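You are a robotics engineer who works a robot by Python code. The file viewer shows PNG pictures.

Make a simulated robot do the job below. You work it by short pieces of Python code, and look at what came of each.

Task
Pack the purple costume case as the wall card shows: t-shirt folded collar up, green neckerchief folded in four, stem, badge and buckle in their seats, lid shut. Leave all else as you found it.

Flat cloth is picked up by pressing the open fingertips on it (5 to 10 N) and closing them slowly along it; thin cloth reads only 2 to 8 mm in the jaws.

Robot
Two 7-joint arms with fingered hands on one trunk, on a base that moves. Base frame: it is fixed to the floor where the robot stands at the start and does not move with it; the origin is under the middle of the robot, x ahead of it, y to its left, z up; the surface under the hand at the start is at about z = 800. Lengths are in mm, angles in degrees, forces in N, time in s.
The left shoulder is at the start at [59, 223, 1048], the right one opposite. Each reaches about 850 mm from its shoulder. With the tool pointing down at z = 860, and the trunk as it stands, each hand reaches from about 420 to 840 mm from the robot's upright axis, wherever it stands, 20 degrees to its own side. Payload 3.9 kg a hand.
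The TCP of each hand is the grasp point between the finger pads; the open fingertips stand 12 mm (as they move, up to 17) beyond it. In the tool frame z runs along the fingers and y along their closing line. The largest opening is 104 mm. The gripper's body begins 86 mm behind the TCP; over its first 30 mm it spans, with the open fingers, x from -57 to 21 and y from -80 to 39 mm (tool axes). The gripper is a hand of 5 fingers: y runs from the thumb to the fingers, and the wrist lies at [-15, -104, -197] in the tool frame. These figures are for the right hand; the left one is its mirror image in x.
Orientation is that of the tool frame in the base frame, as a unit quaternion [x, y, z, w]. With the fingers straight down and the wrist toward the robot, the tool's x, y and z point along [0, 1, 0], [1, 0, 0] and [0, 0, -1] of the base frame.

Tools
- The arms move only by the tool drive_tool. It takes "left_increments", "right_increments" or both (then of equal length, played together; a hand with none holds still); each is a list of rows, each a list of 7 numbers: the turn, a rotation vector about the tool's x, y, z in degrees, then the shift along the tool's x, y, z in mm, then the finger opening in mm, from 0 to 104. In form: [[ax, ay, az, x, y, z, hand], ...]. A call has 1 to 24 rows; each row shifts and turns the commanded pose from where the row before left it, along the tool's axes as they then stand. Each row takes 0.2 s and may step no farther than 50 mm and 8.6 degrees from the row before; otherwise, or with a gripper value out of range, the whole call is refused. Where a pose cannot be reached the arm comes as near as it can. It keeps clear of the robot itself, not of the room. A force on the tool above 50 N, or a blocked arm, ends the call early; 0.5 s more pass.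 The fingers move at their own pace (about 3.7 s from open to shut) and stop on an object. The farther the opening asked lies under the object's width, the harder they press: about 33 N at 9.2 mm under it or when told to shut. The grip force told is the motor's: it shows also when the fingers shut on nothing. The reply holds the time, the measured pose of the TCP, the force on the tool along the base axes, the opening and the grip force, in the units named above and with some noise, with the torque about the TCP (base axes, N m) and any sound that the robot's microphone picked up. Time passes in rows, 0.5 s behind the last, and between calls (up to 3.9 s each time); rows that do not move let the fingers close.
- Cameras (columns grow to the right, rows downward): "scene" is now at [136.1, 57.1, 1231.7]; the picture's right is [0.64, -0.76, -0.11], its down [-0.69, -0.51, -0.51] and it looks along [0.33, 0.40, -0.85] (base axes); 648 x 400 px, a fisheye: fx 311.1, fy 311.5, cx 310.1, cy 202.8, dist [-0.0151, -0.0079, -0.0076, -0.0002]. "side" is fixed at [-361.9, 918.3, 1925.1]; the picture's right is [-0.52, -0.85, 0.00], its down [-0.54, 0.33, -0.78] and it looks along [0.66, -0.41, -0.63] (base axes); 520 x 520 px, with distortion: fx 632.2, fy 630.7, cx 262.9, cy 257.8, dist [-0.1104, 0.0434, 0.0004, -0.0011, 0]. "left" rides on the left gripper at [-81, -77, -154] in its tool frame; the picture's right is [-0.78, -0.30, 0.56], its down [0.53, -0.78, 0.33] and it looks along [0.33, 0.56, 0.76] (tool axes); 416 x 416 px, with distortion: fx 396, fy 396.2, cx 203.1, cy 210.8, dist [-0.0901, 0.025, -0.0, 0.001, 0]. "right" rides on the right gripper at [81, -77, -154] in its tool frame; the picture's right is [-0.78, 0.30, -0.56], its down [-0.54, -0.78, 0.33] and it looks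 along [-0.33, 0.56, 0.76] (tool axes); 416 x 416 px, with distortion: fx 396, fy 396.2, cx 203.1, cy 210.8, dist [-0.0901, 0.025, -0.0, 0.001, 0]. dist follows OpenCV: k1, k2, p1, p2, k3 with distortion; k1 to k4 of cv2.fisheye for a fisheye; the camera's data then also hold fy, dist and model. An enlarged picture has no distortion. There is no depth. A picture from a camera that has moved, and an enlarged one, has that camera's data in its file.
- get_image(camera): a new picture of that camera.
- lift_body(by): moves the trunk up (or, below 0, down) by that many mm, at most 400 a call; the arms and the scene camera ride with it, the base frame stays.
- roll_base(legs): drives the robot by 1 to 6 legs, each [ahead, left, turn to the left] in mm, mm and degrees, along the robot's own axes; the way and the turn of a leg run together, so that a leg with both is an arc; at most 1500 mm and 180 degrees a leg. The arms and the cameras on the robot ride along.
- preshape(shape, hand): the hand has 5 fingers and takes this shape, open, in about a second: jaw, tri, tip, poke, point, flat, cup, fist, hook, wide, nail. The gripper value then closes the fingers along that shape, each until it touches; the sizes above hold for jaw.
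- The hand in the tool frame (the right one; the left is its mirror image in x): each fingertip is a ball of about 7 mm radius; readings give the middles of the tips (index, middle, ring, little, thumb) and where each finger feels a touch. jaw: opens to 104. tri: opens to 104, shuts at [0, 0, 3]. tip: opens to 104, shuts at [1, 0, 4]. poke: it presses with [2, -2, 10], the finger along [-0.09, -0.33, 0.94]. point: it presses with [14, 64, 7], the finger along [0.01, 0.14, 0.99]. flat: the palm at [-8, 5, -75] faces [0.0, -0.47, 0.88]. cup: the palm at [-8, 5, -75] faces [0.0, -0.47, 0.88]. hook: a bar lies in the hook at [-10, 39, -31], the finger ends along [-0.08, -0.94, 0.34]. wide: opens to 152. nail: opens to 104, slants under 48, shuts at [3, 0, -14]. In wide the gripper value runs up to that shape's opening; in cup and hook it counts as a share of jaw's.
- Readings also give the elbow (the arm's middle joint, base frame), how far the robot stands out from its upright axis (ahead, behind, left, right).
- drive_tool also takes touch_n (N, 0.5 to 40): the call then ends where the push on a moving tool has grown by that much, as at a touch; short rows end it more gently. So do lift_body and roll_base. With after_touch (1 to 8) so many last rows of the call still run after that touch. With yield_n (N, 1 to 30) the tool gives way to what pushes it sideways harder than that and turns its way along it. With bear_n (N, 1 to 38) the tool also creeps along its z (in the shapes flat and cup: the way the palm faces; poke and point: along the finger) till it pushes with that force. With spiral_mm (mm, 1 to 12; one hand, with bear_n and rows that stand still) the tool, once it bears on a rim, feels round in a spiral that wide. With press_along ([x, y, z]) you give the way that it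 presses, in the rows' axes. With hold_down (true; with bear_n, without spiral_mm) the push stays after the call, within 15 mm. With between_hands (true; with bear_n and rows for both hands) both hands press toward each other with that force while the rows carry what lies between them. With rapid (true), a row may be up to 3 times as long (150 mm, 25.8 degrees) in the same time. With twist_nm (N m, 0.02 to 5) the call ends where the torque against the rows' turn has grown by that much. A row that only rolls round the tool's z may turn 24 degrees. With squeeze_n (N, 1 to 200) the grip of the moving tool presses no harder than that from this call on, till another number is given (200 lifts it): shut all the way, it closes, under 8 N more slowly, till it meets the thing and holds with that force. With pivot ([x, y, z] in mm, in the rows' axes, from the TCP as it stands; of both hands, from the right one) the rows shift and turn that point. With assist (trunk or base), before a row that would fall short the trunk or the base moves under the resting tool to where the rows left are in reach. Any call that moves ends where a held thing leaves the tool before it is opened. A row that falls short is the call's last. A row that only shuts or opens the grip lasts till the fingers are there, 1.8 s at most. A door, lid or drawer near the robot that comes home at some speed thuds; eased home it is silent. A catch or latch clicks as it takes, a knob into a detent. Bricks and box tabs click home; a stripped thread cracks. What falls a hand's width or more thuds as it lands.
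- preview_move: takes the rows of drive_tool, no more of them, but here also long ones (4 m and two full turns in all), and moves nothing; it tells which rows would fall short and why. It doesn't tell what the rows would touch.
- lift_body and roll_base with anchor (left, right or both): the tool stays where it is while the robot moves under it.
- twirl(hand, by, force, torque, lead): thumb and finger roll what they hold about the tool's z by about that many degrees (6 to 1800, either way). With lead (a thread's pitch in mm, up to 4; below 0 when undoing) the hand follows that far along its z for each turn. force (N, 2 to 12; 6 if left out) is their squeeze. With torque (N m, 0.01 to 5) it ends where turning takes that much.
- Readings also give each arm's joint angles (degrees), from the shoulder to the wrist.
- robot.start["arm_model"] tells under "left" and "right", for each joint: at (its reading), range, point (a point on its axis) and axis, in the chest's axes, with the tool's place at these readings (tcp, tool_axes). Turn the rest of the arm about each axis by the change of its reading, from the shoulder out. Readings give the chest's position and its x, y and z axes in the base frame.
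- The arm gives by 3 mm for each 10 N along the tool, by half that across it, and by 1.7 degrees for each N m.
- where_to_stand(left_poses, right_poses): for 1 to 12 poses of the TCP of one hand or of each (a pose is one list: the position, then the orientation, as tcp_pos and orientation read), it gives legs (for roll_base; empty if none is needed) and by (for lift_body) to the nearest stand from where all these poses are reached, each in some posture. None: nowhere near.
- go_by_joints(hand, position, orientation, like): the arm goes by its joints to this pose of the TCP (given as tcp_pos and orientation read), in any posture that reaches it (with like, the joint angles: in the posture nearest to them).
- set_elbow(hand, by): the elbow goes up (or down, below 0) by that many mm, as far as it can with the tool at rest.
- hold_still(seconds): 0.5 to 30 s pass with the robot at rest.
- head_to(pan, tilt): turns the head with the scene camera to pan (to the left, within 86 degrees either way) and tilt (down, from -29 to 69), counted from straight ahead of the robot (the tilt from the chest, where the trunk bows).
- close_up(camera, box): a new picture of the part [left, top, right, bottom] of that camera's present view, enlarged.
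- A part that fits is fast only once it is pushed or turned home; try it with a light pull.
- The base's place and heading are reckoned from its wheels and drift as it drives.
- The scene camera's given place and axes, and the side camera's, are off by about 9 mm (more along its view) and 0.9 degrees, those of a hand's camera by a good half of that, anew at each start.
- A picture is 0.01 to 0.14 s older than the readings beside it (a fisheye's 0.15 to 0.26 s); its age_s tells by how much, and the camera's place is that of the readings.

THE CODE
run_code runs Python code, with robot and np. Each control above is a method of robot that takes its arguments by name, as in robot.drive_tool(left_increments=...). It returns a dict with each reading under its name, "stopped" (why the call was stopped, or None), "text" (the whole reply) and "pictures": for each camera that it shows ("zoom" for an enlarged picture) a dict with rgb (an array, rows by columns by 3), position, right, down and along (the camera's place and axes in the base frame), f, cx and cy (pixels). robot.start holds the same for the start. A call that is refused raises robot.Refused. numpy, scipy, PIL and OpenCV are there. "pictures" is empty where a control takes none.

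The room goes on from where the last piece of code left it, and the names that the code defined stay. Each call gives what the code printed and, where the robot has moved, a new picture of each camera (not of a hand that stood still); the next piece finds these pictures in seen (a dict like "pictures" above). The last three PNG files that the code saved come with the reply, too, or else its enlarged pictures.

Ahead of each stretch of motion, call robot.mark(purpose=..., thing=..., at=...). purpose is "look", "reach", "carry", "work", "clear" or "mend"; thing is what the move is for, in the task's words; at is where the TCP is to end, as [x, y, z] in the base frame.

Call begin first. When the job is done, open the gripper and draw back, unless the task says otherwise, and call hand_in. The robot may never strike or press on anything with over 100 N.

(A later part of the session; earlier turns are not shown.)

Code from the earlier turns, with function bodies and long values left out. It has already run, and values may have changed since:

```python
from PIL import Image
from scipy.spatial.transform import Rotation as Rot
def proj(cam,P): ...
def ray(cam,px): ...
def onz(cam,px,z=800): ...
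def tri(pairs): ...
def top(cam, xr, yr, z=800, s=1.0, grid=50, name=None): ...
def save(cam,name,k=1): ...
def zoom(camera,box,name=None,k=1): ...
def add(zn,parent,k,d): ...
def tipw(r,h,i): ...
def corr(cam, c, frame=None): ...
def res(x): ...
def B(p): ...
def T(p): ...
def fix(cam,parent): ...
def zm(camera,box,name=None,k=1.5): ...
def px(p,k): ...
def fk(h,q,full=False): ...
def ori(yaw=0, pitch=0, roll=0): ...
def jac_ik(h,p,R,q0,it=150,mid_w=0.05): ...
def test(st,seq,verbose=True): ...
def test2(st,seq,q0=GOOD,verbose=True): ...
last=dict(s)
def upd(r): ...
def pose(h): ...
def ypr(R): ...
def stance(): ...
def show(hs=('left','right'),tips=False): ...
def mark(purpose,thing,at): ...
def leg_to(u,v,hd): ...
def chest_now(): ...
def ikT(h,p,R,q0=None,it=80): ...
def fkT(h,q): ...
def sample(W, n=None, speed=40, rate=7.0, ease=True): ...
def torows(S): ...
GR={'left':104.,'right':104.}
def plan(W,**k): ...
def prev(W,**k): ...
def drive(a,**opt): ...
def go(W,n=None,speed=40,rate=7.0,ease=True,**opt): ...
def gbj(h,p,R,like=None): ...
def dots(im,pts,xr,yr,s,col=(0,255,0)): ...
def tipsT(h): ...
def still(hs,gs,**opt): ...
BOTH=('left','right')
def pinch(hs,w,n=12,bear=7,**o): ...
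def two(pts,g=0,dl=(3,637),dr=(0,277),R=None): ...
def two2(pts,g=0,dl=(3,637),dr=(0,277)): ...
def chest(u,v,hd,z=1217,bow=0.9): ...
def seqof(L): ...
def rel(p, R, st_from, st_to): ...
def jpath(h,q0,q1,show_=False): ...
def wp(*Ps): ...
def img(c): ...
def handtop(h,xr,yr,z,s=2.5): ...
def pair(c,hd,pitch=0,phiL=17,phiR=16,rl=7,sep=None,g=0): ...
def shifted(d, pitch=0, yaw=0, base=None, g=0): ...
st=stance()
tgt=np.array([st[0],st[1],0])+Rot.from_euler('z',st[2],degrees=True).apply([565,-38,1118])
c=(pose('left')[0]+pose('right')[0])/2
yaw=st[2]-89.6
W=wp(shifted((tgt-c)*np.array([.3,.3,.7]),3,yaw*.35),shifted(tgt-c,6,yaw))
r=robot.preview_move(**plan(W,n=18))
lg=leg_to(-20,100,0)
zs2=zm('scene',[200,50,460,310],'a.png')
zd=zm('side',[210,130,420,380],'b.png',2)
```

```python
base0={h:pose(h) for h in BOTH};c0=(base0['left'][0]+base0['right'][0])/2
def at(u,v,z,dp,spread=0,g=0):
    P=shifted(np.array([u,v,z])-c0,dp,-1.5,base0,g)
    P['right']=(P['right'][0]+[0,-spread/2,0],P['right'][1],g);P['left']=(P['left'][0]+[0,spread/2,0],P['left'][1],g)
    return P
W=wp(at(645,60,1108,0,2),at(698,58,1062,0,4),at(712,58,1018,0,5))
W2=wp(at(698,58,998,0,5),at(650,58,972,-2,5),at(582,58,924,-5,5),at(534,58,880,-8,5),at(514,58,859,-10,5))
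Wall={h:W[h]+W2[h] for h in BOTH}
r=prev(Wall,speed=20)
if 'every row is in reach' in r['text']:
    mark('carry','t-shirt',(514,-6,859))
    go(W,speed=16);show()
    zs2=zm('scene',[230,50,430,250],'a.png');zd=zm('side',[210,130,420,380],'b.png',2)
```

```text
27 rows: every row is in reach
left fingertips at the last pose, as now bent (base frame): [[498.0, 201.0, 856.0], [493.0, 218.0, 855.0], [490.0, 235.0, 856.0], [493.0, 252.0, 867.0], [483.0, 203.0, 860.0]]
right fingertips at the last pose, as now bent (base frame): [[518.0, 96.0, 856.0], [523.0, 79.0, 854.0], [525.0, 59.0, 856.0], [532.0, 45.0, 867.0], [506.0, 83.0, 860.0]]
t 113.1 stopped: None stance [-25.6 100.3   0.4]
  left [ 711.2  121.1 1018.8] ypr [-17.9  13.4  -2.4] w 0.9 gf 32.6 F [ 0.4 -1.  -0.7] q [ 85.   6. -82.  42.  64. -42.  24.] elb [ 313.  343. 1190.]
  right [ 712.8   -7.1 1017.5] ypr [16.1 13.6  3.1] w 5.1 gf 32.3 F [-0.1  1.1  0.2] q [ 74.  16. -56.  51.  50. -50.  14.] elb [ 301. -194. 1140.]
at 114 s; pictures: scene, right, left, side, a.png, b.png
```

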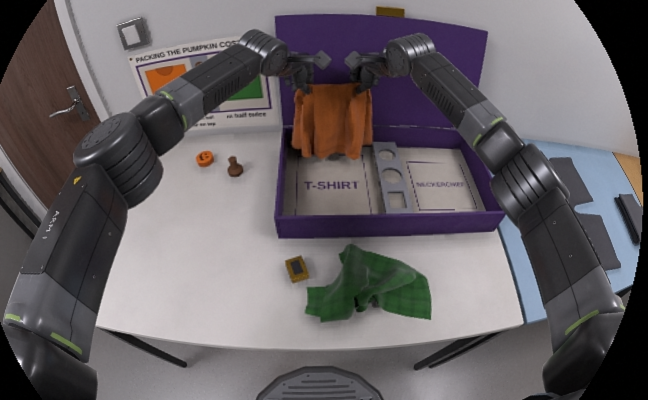

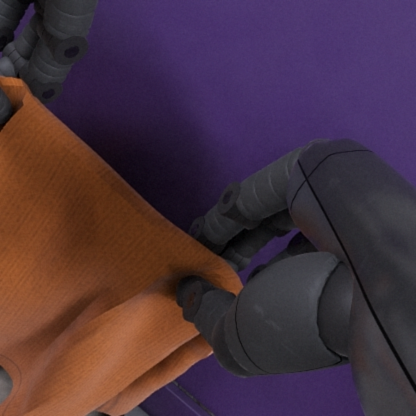

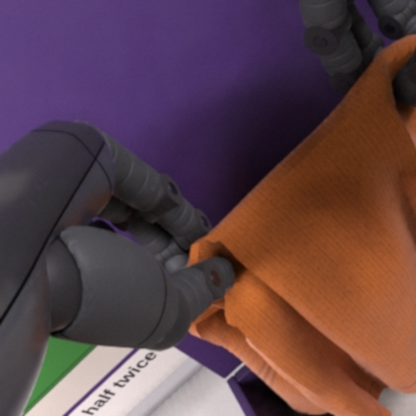

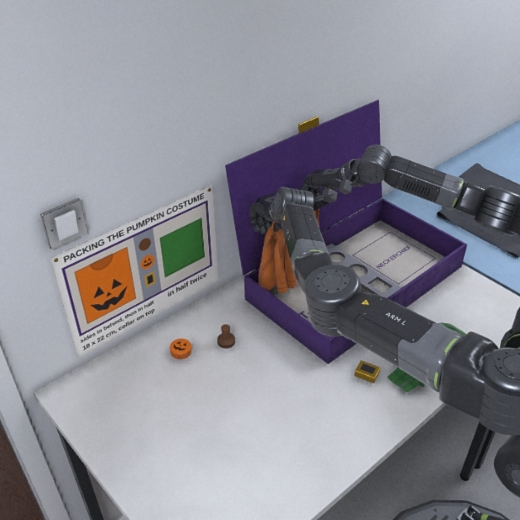

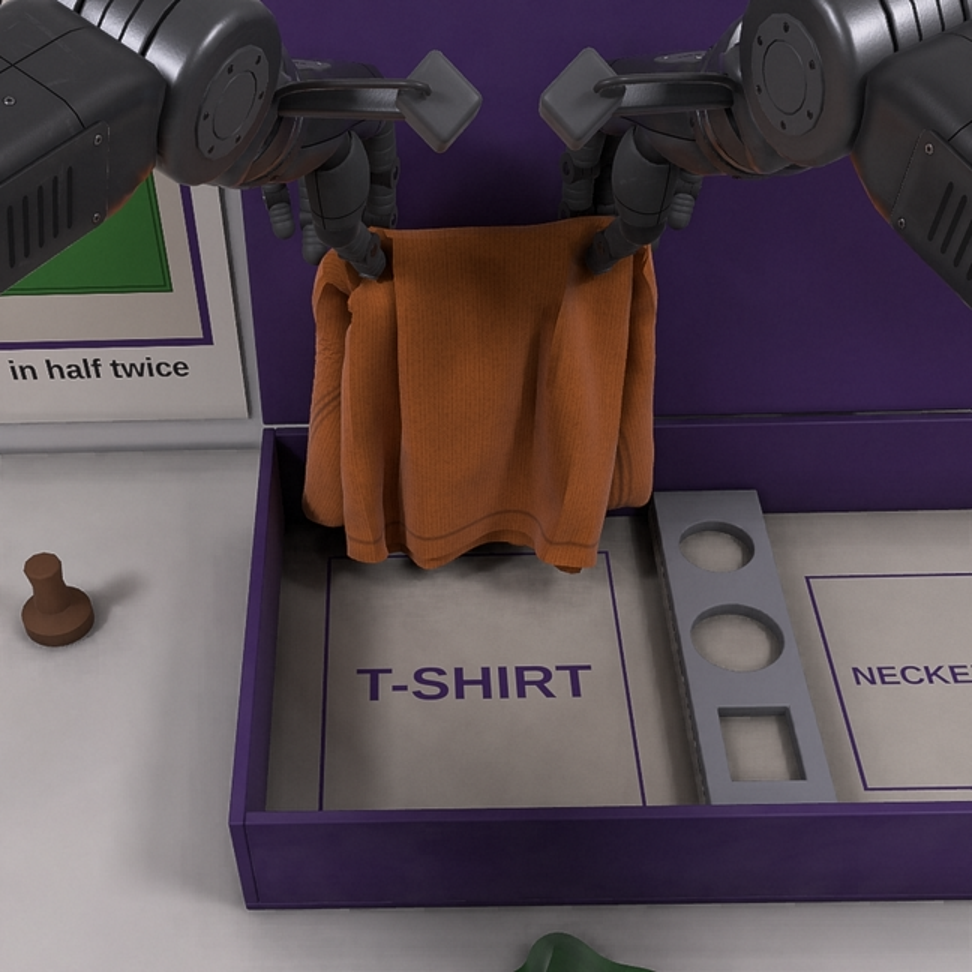

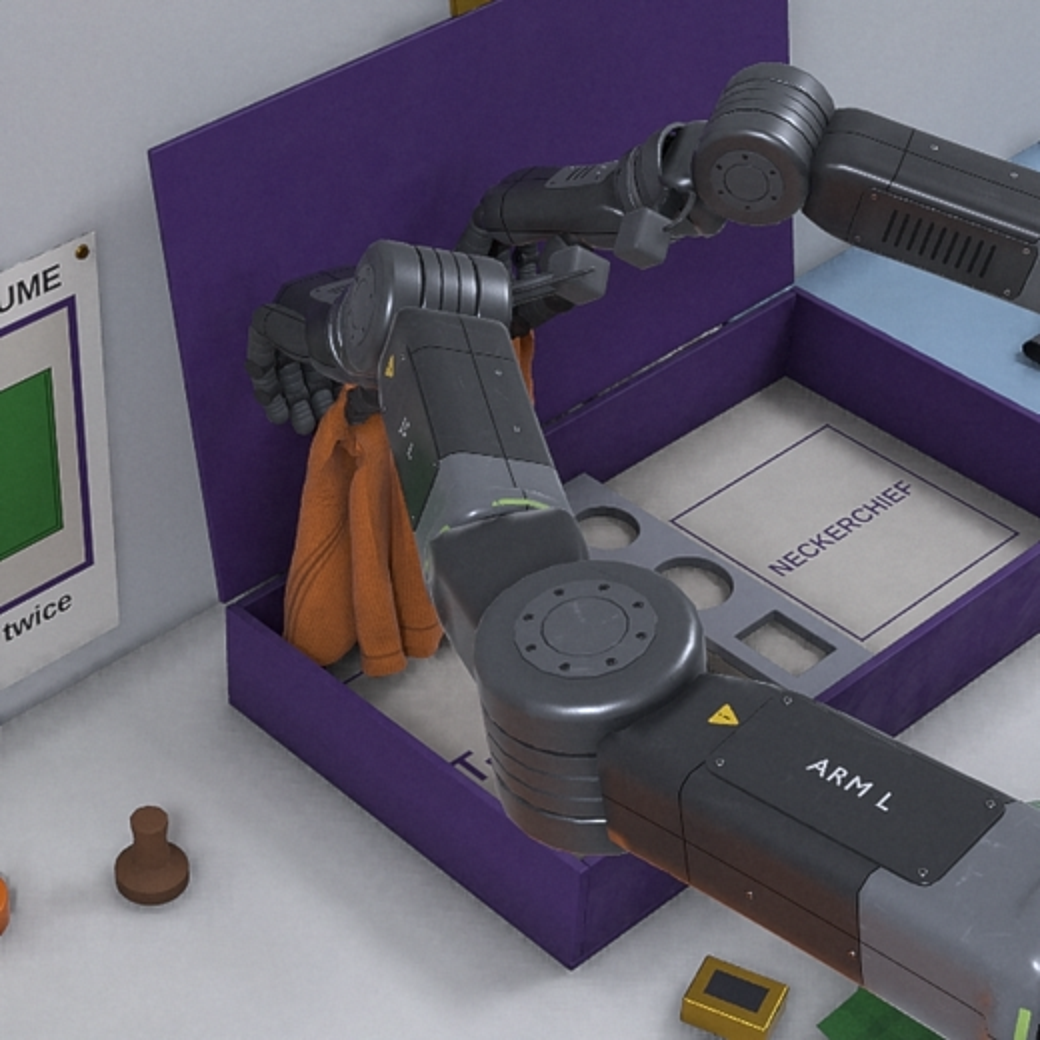

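```python
W2=wp(at(716,58,1003,0,5),at(682,58,997,-1,5),at(630,58,980,-3,5),at(578,58,946,-5,5),at(536,58,898,-8,5),at(513,58,860,-10,5))
r=prev(W2,speed=15)
if 'every row is in reach' in r['text']:
    go(W2,speed=15);show(tips=True)
    zs2=zm('scene',[240,90,420,270],'a.png');zd=zm('side',[210,180,420,380],'b.png',2)
```

```text
21 rows: every row is in reach
left fingertips at the last pose, as now bent (base frame): [[497.0, 201.0, 857.0], [492.0, 218.0, 856.0], [489.0, 234.0, 857.0], [492.0, 251.0, 868.0], [482.0, 203.0, 861.0]]
right fingertips at the last pose, as now bent (base frame): [[516.0, 97.0, 857.0], [521.0, 79.0, 855.0], [523.0, 60.0, 858.0], [530.0, 45.0, 868.0], [504.0, 84.0, 861.0]]
t 119.1 stopped: None stance [-25.6 100.3   0.4]
  left [511.8 121.2 861.1] ypr [-17.2   3.6  -6.1] w 0.9 gf 33.4 F [ 0.2 -0.8 -0.3] q [ 70.  26. -92.  90.  38. -51.  65.] elb [ 270.  452. 1112.]
    [[-4.7, 13.9, 5.1], [11.4, 7.6, 3.7], [26.7, 2.4, 1.1], [43.6, 4.0, -12.2], [-4.4, -0.7, 0.7]]
  right [512.3  -6.6 860.5] ypr [15.9  3.8  5.9] w 5.0 gf 33.0 F [0.  0.6 0.4] q [ 49.  35. -62.  96.  36. -58.  43.] elb [ 205. -297. 1041.]
    [[8.5, 14.9, 5.0], [-10.5, 12.3, 4.9], [-27.7, 4.2, -0.2], [-43.2, 6.3, -12.2], [2.4, -0.9, -0.2]]
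at 119 s; pictures: scene, right, left, side, a.png, b.png
```

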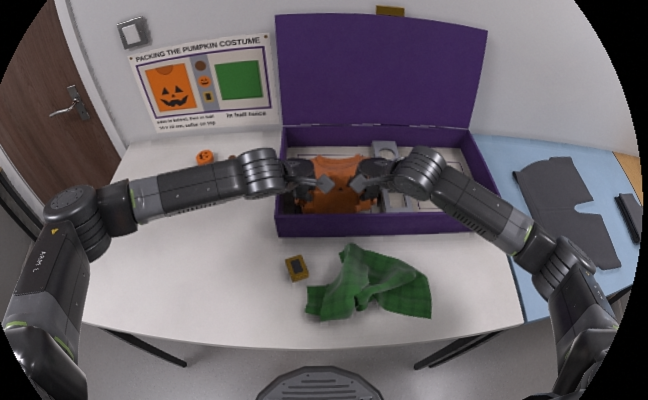

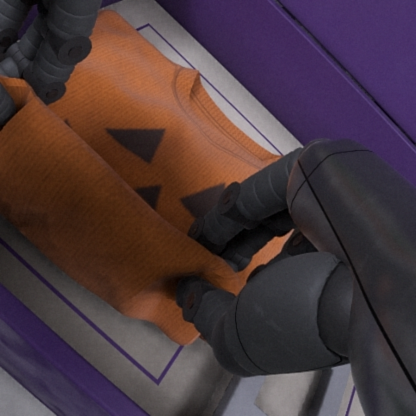

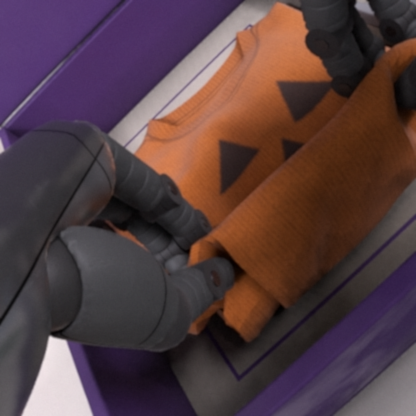

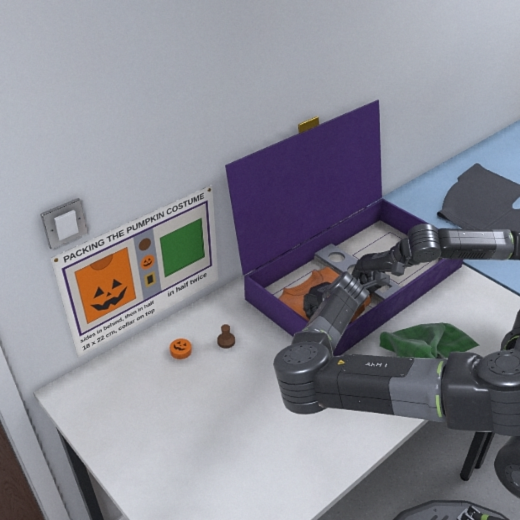

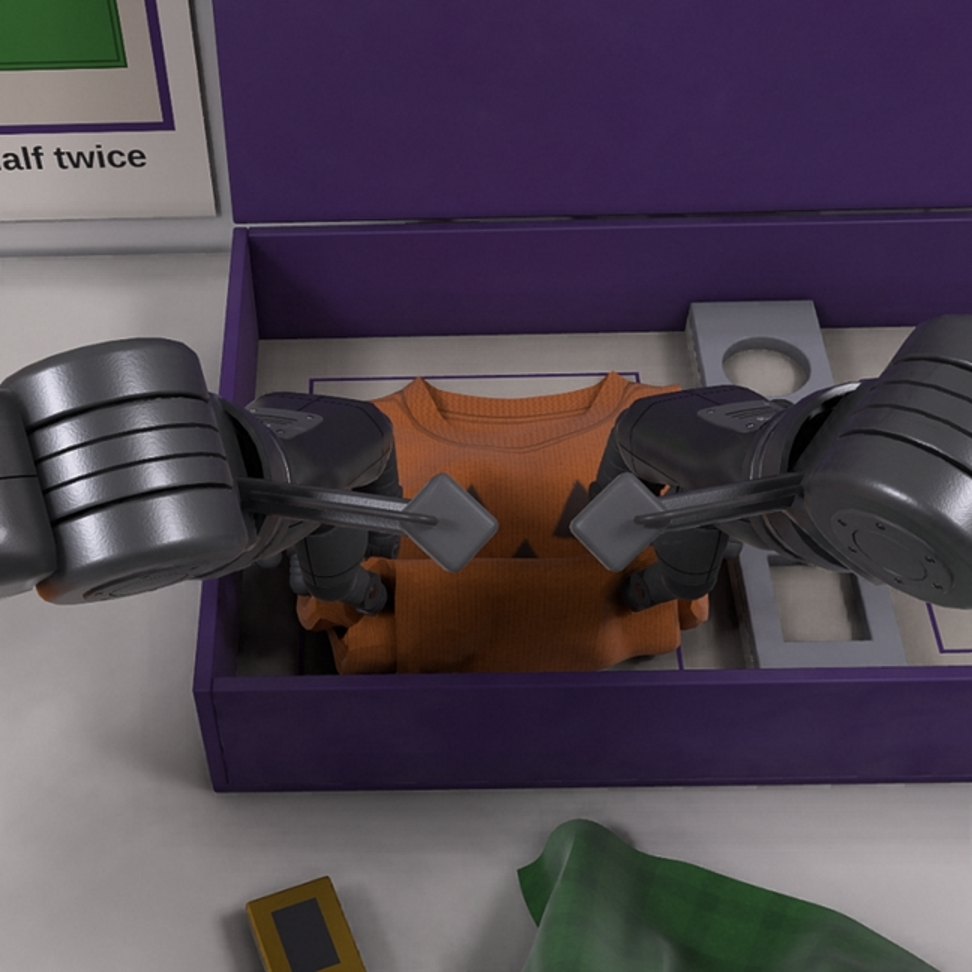

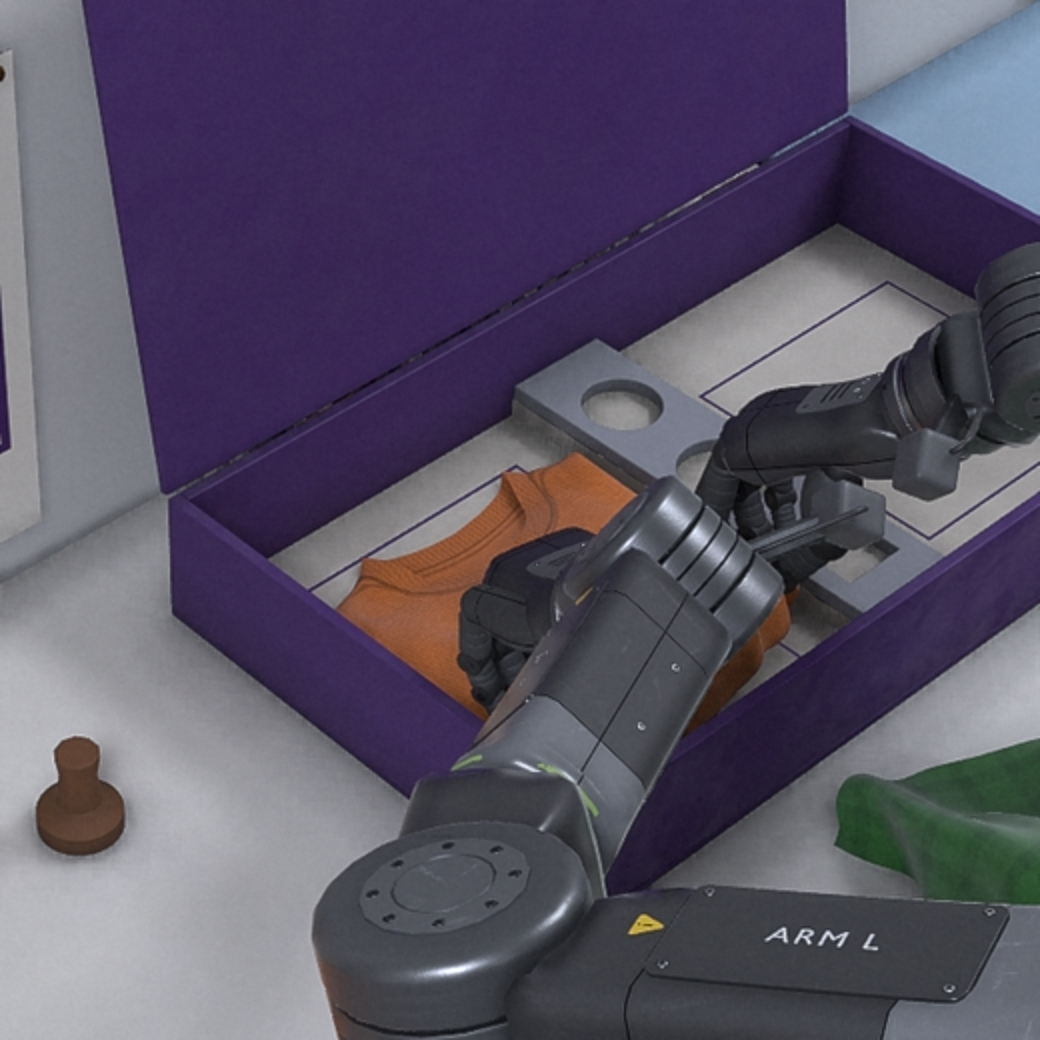

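```python
mark('clear','t-shirt',(440,-30,990))
go(wp(at(518,58,863,-12,5,32)),n=6)
W=wp(at(497,58,888,-14,5,34),at(470,58,930,-14,10,36),at(450,58,985,-10,60,44))
r=prev(W,speed=20)
if 'every row is in reach' in r['text']:
    go(W,speed=20);show(tips=True)
    zs2=zm('scene',[240,90,420,270],'a.png');zd=zm('side',[230,200,400,370],'b.png',2)
```

```text
10 rows: every row is in reach
left fingertips at the last pose, as now bent (base frame): [[439.0, 216.0, 983.0], [441.0, 233.0, 981.0], [444.0, 250.0, 983.0], [446.0, 266.0, 994.0], [394.0, 228.0, 980.0]]
right fingertips at the last pose, as now bent (base frame): [[468.0, 61.0, 983.0], [475.0, 46.0, 981.0], [483.0, 31.0, 983.0], [490.0, 17.0, 994.0], [428.0, 35.0, 980.0]]
t 123.2 stopped: None stance [-25.6 100.3   0.4]
  left [449.7 149.1 985.3] ypr [-17.1   3.8  -5.8] w 42.4 gf 0.1 F [ 0.3  0.4 -0.5] q [ 81.  37. -87. 114.  47. -66.  68.] elb [ 256.  506. 1175.]
    [[-6.8, 28.6, 3.9], [10.8, 29.4, 4.3], [27.0, 29.0, 0.0], [43.6, 30.7, -11.6], [0.4, -30.1, 3.2]]
  right [450.5 -33.7 985.1] ypr [15.7  3.5  5.9] w 43.0 gf 0.1 F [-0.3 -0.1 -0.2] q [ 56.  46. -56. 118.  47. -74.  48.] elb [ 194. -348. 1093.]
    [[5.8, 28.6, 4.3], [-10.8, 28.3, 3.8], [-27.8, 29.1, -0.2], [-43.5, 30.5, -12.4], [-0.1, -30.2, 3.2]]
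at 123 s; pictures: scene, right, left, side, a.png, b.png
```

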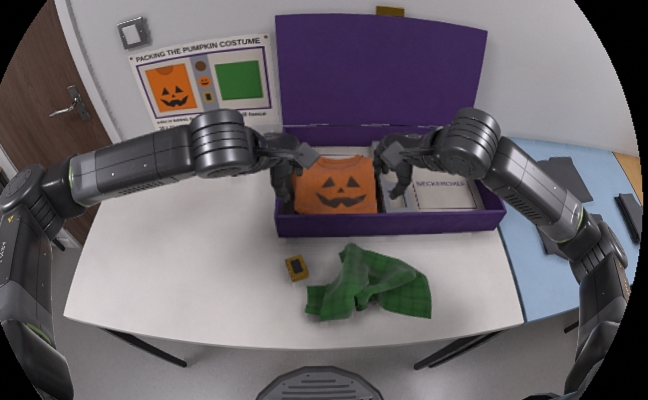

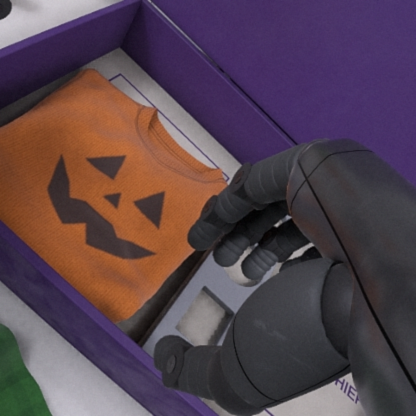

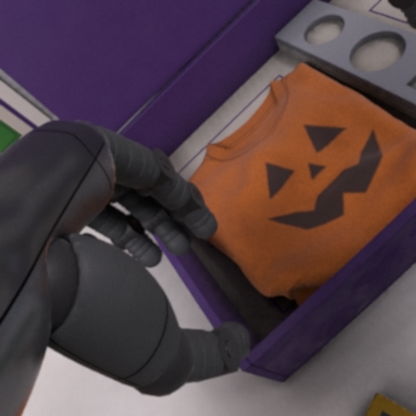

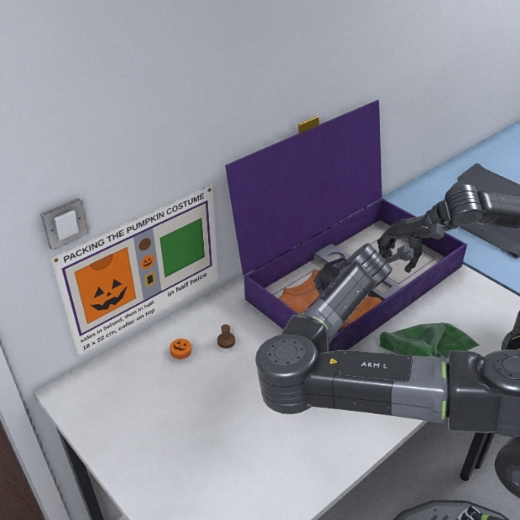

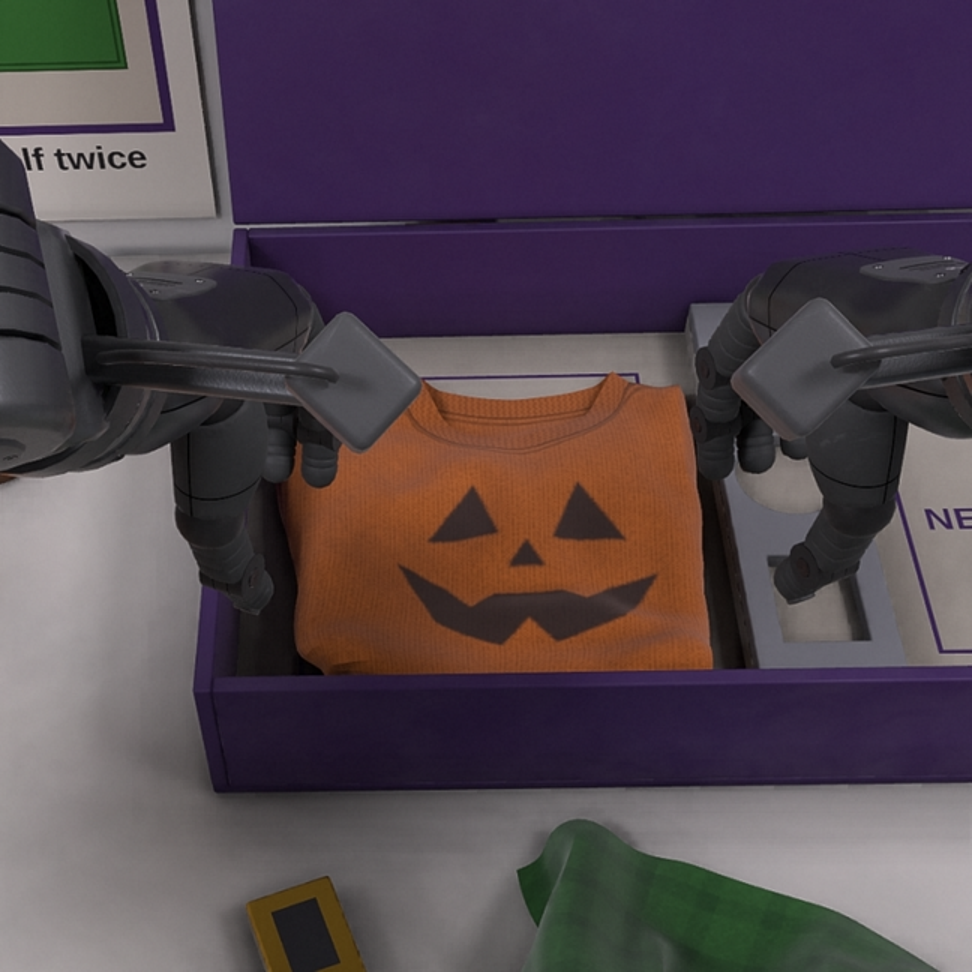

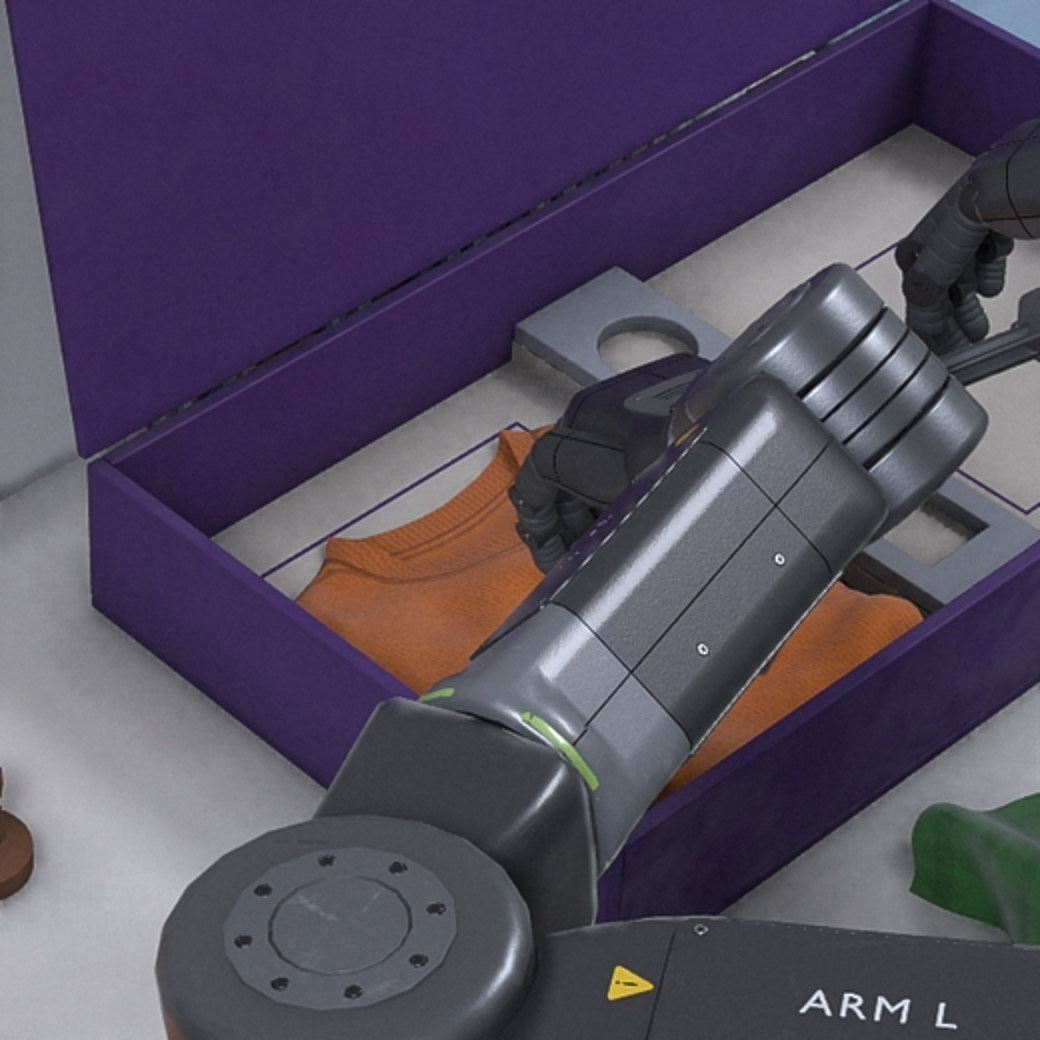

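```python
cl,cr=fix(img('left'),'left'),fix(img('right'),'right')
for n,a,b in [('mouthL',(268,219),(63,154)),('mouthR',(373,129),(155,254)),('eyeL',(267,163),(119,156)),('colL',(208,144),(147,107)),('colR',(280,77),(222,172))]:
    print(n,*tri([(cl,a),(cr,b)]))
Image.fromarray(np.hstack([top(cl,(420,760),(-90,200),z=838,s=2),top(cr,(420,760),(-90,200),z=838,s=2)])).save('a.png')
zm('right',[0,60,260,340],'b.png',2);zm('left',[170,50,416,330],'c.png',2);
```

```text
mouthL [552.2 102.3 833. ] [0.4, 0.4]
mouthR [543.1 -21.5 832.1] [1.9, 1.9]
eyeL [586.9  65.9 846.9] [2.5, 2.5]
colL [668.7  90.  840.5] [3.1, 3.1]
colR [676.7 -19.1 835.2] [0.5, 0.5]
at 123 s; pictures: a.png, b.png, c.png
```

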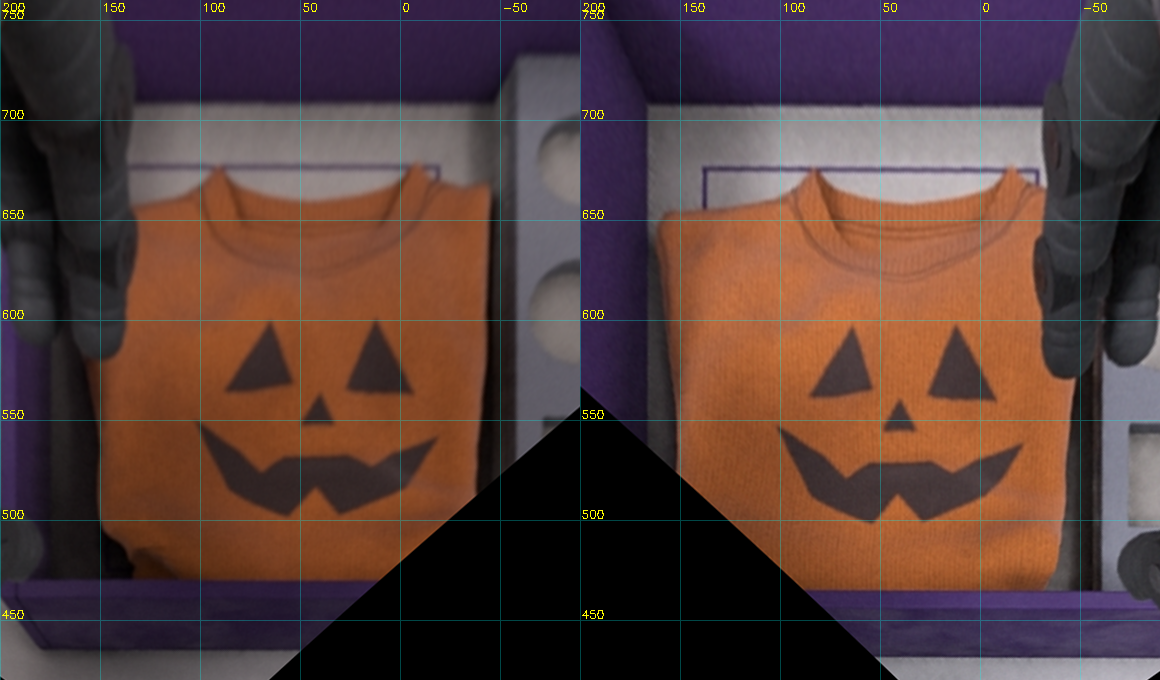

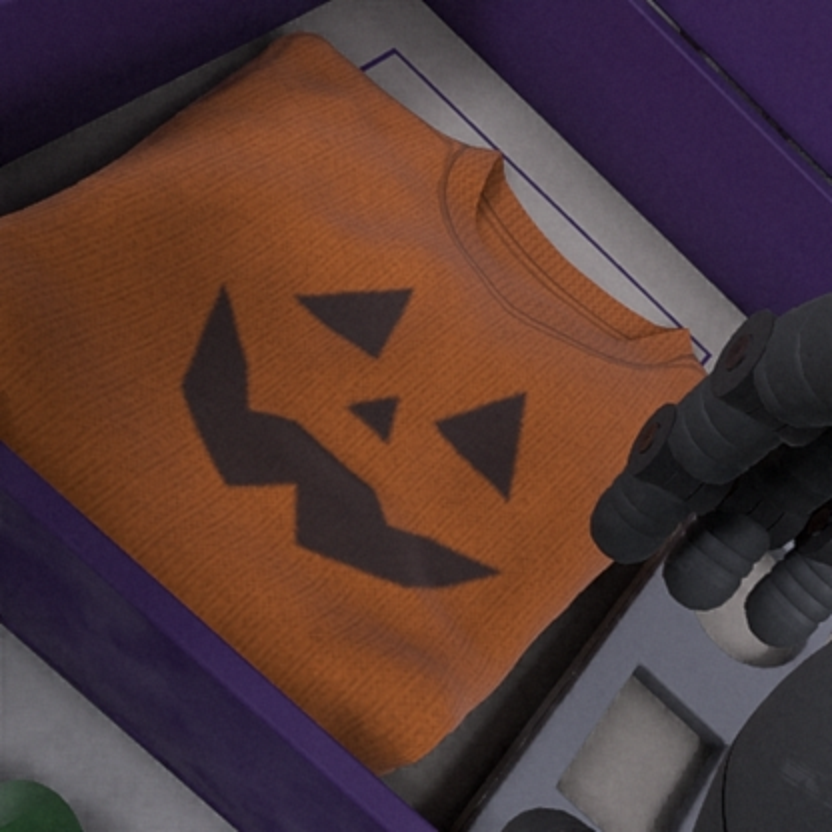

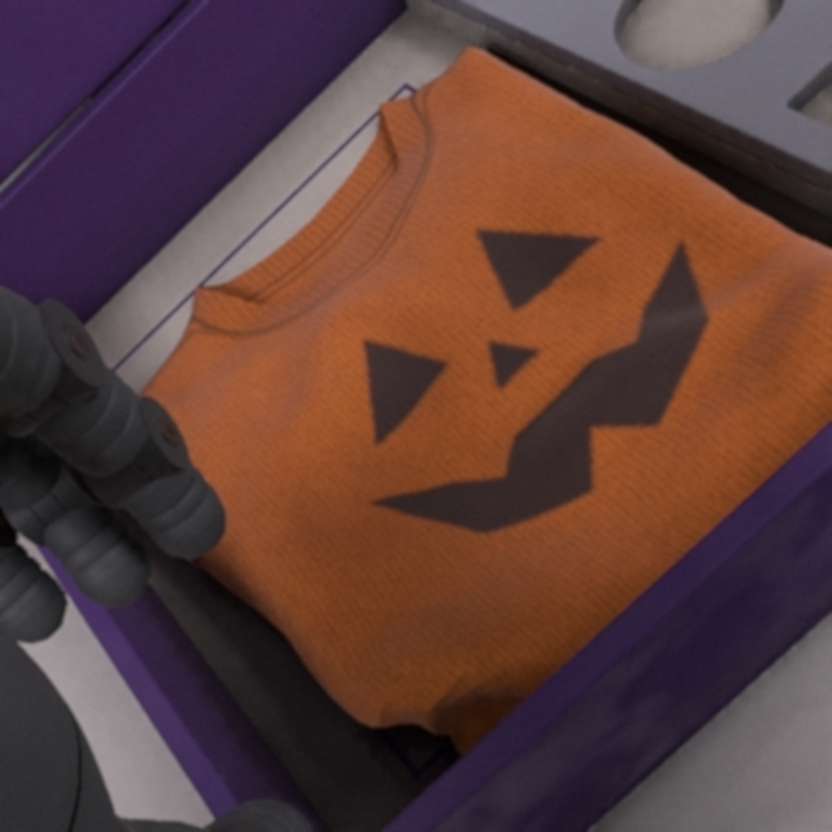

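```python
zr=zm('right',[0,60,260,340]);zl=zm('left',[170,50,416,330])
print('right shoulder',tri([(zs2,px((680,388),1.5)),(zl,px((472,48),2))]))
for z in(820,830,840):
    print(z,'head L',[onz(zs2,px(p,1.5),z)[:2] for p in[(281,500),(297,570),(296,640)]],'R',[onz(zs2,px(p,1.5),z)[:2] for p in[(684,395),(702,520),(712,650)]])
    print(z,'rcam L',[onz(zr,px(p,2),z)[:2] for p in[(280,37),(200,105),(100,170)]],'R',[onz(zr,px(p,2),z)[:2] for p in[(590,578),(470,710)]])
    print(z,'lcam L',[onz(zl,px(p,2),z)[:2] for p in[(210,572),(290,640),(360,720)]],'R',[onz(zl,px(p,2),z)[:2] for p in[(480,48),(650,140),(825,243)]])
print(zr['position'],zl['position'],zs2['position'])
```

```text
right shoulder (array([679.4, -50.3, 825.7]), [0.7, 0.7])
820 head L [array([610. , 161.2]), array([563.2, 151.6]), array([519.8, 150.9])] R [array([680.9, -53.4]), array([591.2, -51.1]), array([509.8, -45. ])]
820 rcam L [array([656.7, 171.7]), array([606.5, 163.2]), array([558.9, 160. ])] R [array([571.9, -48. ]), array([505.9, -43.2])]
820 lcam L [array([586.7, 158.4]), array([544.4, 151.9]), array([507., 151.])] R [array([681.1, -54.5]), array([590.9, -52. ]), array([517.9, -47.8])]
830 head L [array([600.9, 160.1]), array([554.9, 150.8]), array([512.2, 150. ])] R [array([670.5, -50.8]), array([582.4, -48.5]), array([502.4, -42.5])]
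830 rcam L [array([647.2, 166.5]), array([598.6, 158.3]), array([552.4, 155.1])] R [array([565.1, -46.4]), array([501.1, -41.8])]
830 lcam L [array([579.2, 157. ]), array([538.3, 150.8]), array([502.1, 149.9])] R [array([670.7, -49.2]), array([583.3, -46.8]), array([512.6, -42.7])]
840 head L [array([591.8, 159.1]), array([546.5, 149.9]), array([504.6, 149.2])] R [array([660.2, -48.1]), array([573.5, -45.9]), array([495., -40.])]
840 rcam L [array([637.8, 161.3]), array([590.6, 153.4]), array([546. , 150.3])] R [array([558.2, -44.8]), array([496.3, -40.3])]
840 lcam L [array([571.7, 155.7]), array([532.1, 149.6]), array([497.1, 148.7])] R [array([660.2, -43.8]), array([575.7, -41.5]), array([507.3, -37.5])]
[ 350.4    3.7 1143.2] [ 349.2  115.4 1138.3] [  75.5  100.4 1404.6]
at 123 s; pictures: 156_zoom.png, 157_zoom.png
```

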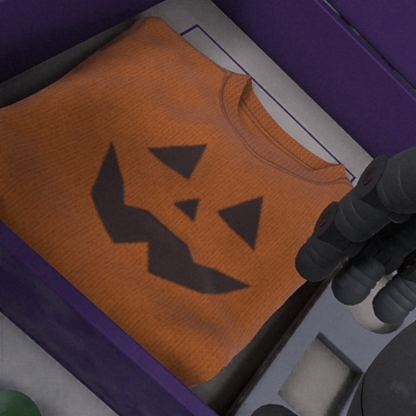

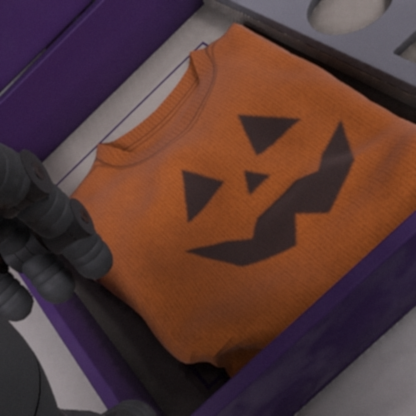

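```python
mark('mend','t-shirt',(615,160,900))
r=upd(robot.preshape(shape='tip',hand='right'));show(['right'],True)
GR['right']=last['right_grip_width']
W={'left':[((420,250,990),ori(-10,10,0),44),((390,340,985),ori(-10,10,0),44)],'right':[((560,70,965),ori(10,0,3),50),((618,158,905),ori(3,0,3),44)]}
r=prev(W,speed=28)
if 'every row is in reach' in r['text']:
    go(W,speed=28);show(tips=True)
    zs2=zm('scene',[240,90,420,270],'a.png')
    Image.fromarray(np.hstack([handtop('right',(520,760),(60,260),826),handtop('right',(520,760),(60,260),883)])).save('b.png')
```

```text
t 124.1 stopped: None stance [-25.6 100.3   0.4]
  right [450.5 -33.5 984.8] ypr [15.7  3.5  5.9] w 99.3 gf 0.0 F [-0.1  0.  -0.2] q [ 56.  46. -56. 118.  47. -74.  48.] elb [ 194. -347. 1093.]
    [[0.0, 58.3, 2.0], [-9.1, -4.4, -45.1], [-25.8, -7.4, -52.9], [-35.5, -8.9, -57.8], [0.0, -59.0, 2.6]]
12 rows: every row is in reach
left fingertips at the last pose, as now bent (base frame): [[354.0, 397.0, 986.0], [355.0, 414.0, 986.0], [354.0, 431.0, 990.0], [354.0, 446.0, 1003.0], [296.0, 403.0, 977.0]]
right fingertips at the last pose, as now bent (base frame): [[639.0, 276.0, 903.0], [580.0, 251.0, 949.0], [581.0, 233.0, 956.0], [581.0, 223.0, 961.0], [524.0, 250.0, 903.0]]
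t 127.9 stopped: None stance [-25.6 100.3   0.4]
  left [390.6 340.9 985.2] ypr [-10.1  10.1   0.3] w 42.4 gf 0.2 F [ 0.3  0.1 -0.3] q [ 78.  73. -90. 135.  37. -59.  66.] elb [  96.  632. 1196.]
    [[-6.8, 28.6, 3.9], [10.8, 29.4, 4.3], [27.0, 29.0, 0.0], [43.6, 30.7, -11.6], [0.4, -30.1, 3.2]]
  right [618.3 159.6 904.7] ypr [3.  0.  2.9] w 43.0 gf 0.1 F [-0.3  0.1  0. ] q [ 69.  -3. -69.  48.  33. -64.  51.] elb [ 297.  -84. 1106.]
    [[0.6, 28.9, 3.9], [-9.3, -4.0, -46.9], [-25.3, -7.1, -54.7], [-36.1, -7.8, -61.4], [0.0, -29.4, 3.2]]
at 128 s; pictures: scene, right, left, side, a.png, b.png
```

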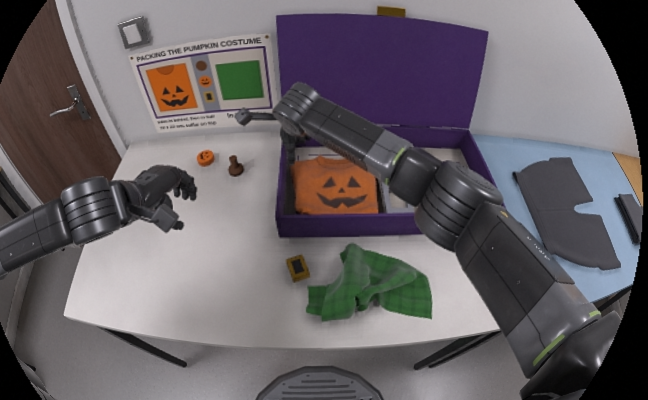

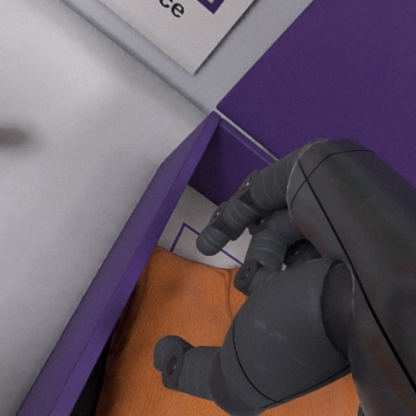

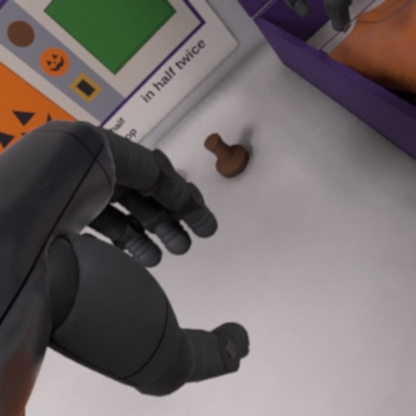

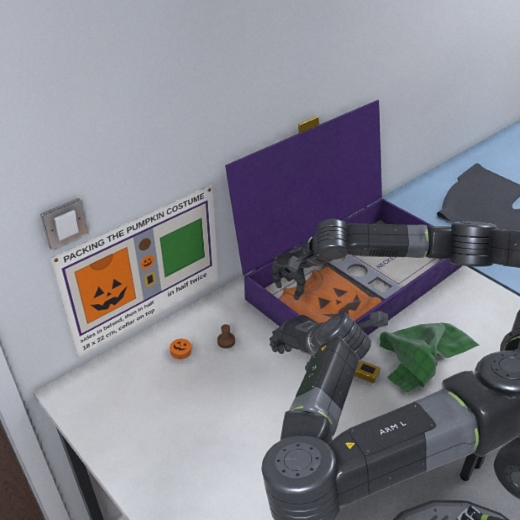

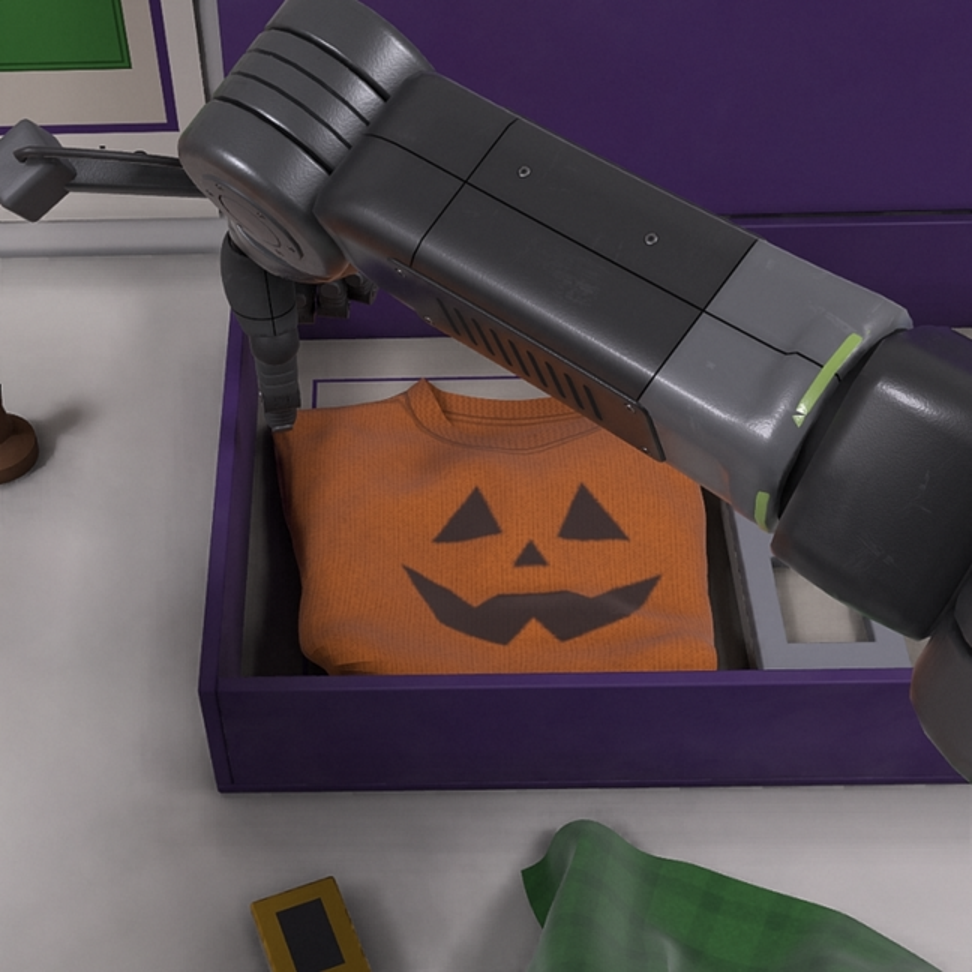

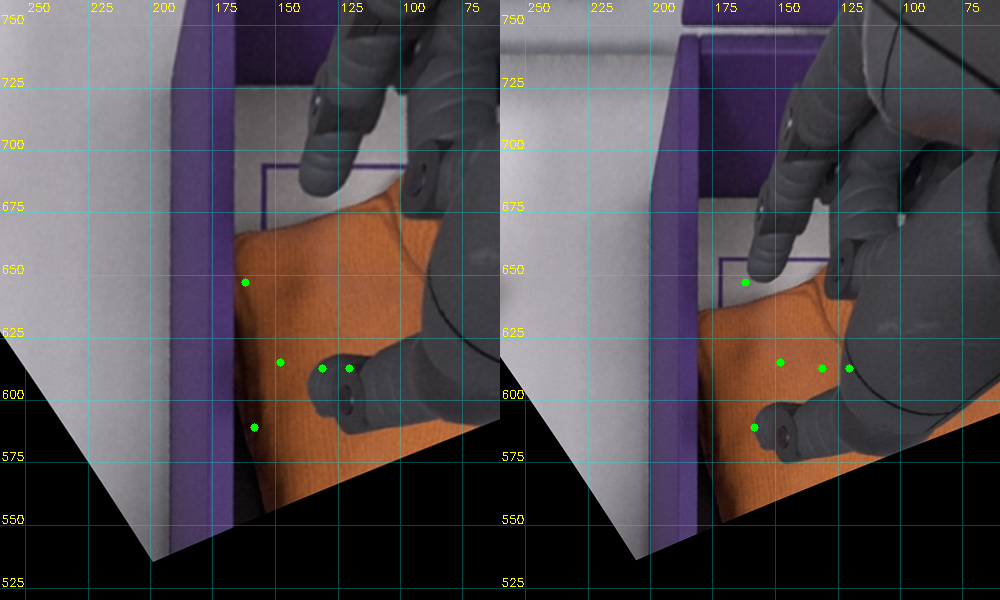

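```python
W={'right':[((618,166,870),ori(3,0,7),44),((618,169.5,845),ori(3,0,8),44)]}
go(W,speed=20)
go({'right':[((618,169.5,826),ori(3,0,8),44)]},n=4,touch_n=4);show(['right'],True)
zm('scene',[260,110,380,230],'a.png');zm('right',[60,160,300,400],'b.png',2);
```

```text
t 131.4 stopped: None stance [-25.6 100.3   0.4]
  right [617.9 168.4 825.4] ypr [3.1 0.  8.1] w 43.0 gf 0.1 F [-0.4 -0.   0.1] q [ 68.  -5. -84.  37.  45. -46.  57.] elb [ 291.  -72. 1096.]
    [[0.6, 28.9, 3.9], [-9.3, -4.0, -46.9], [-25.3, -7.1, -54.7], [-36.1, -7.8, -61.4], [0.0, -29.4, 3.2]]
at 131 s; pictures: scene, right, side, a.png, b.png
```

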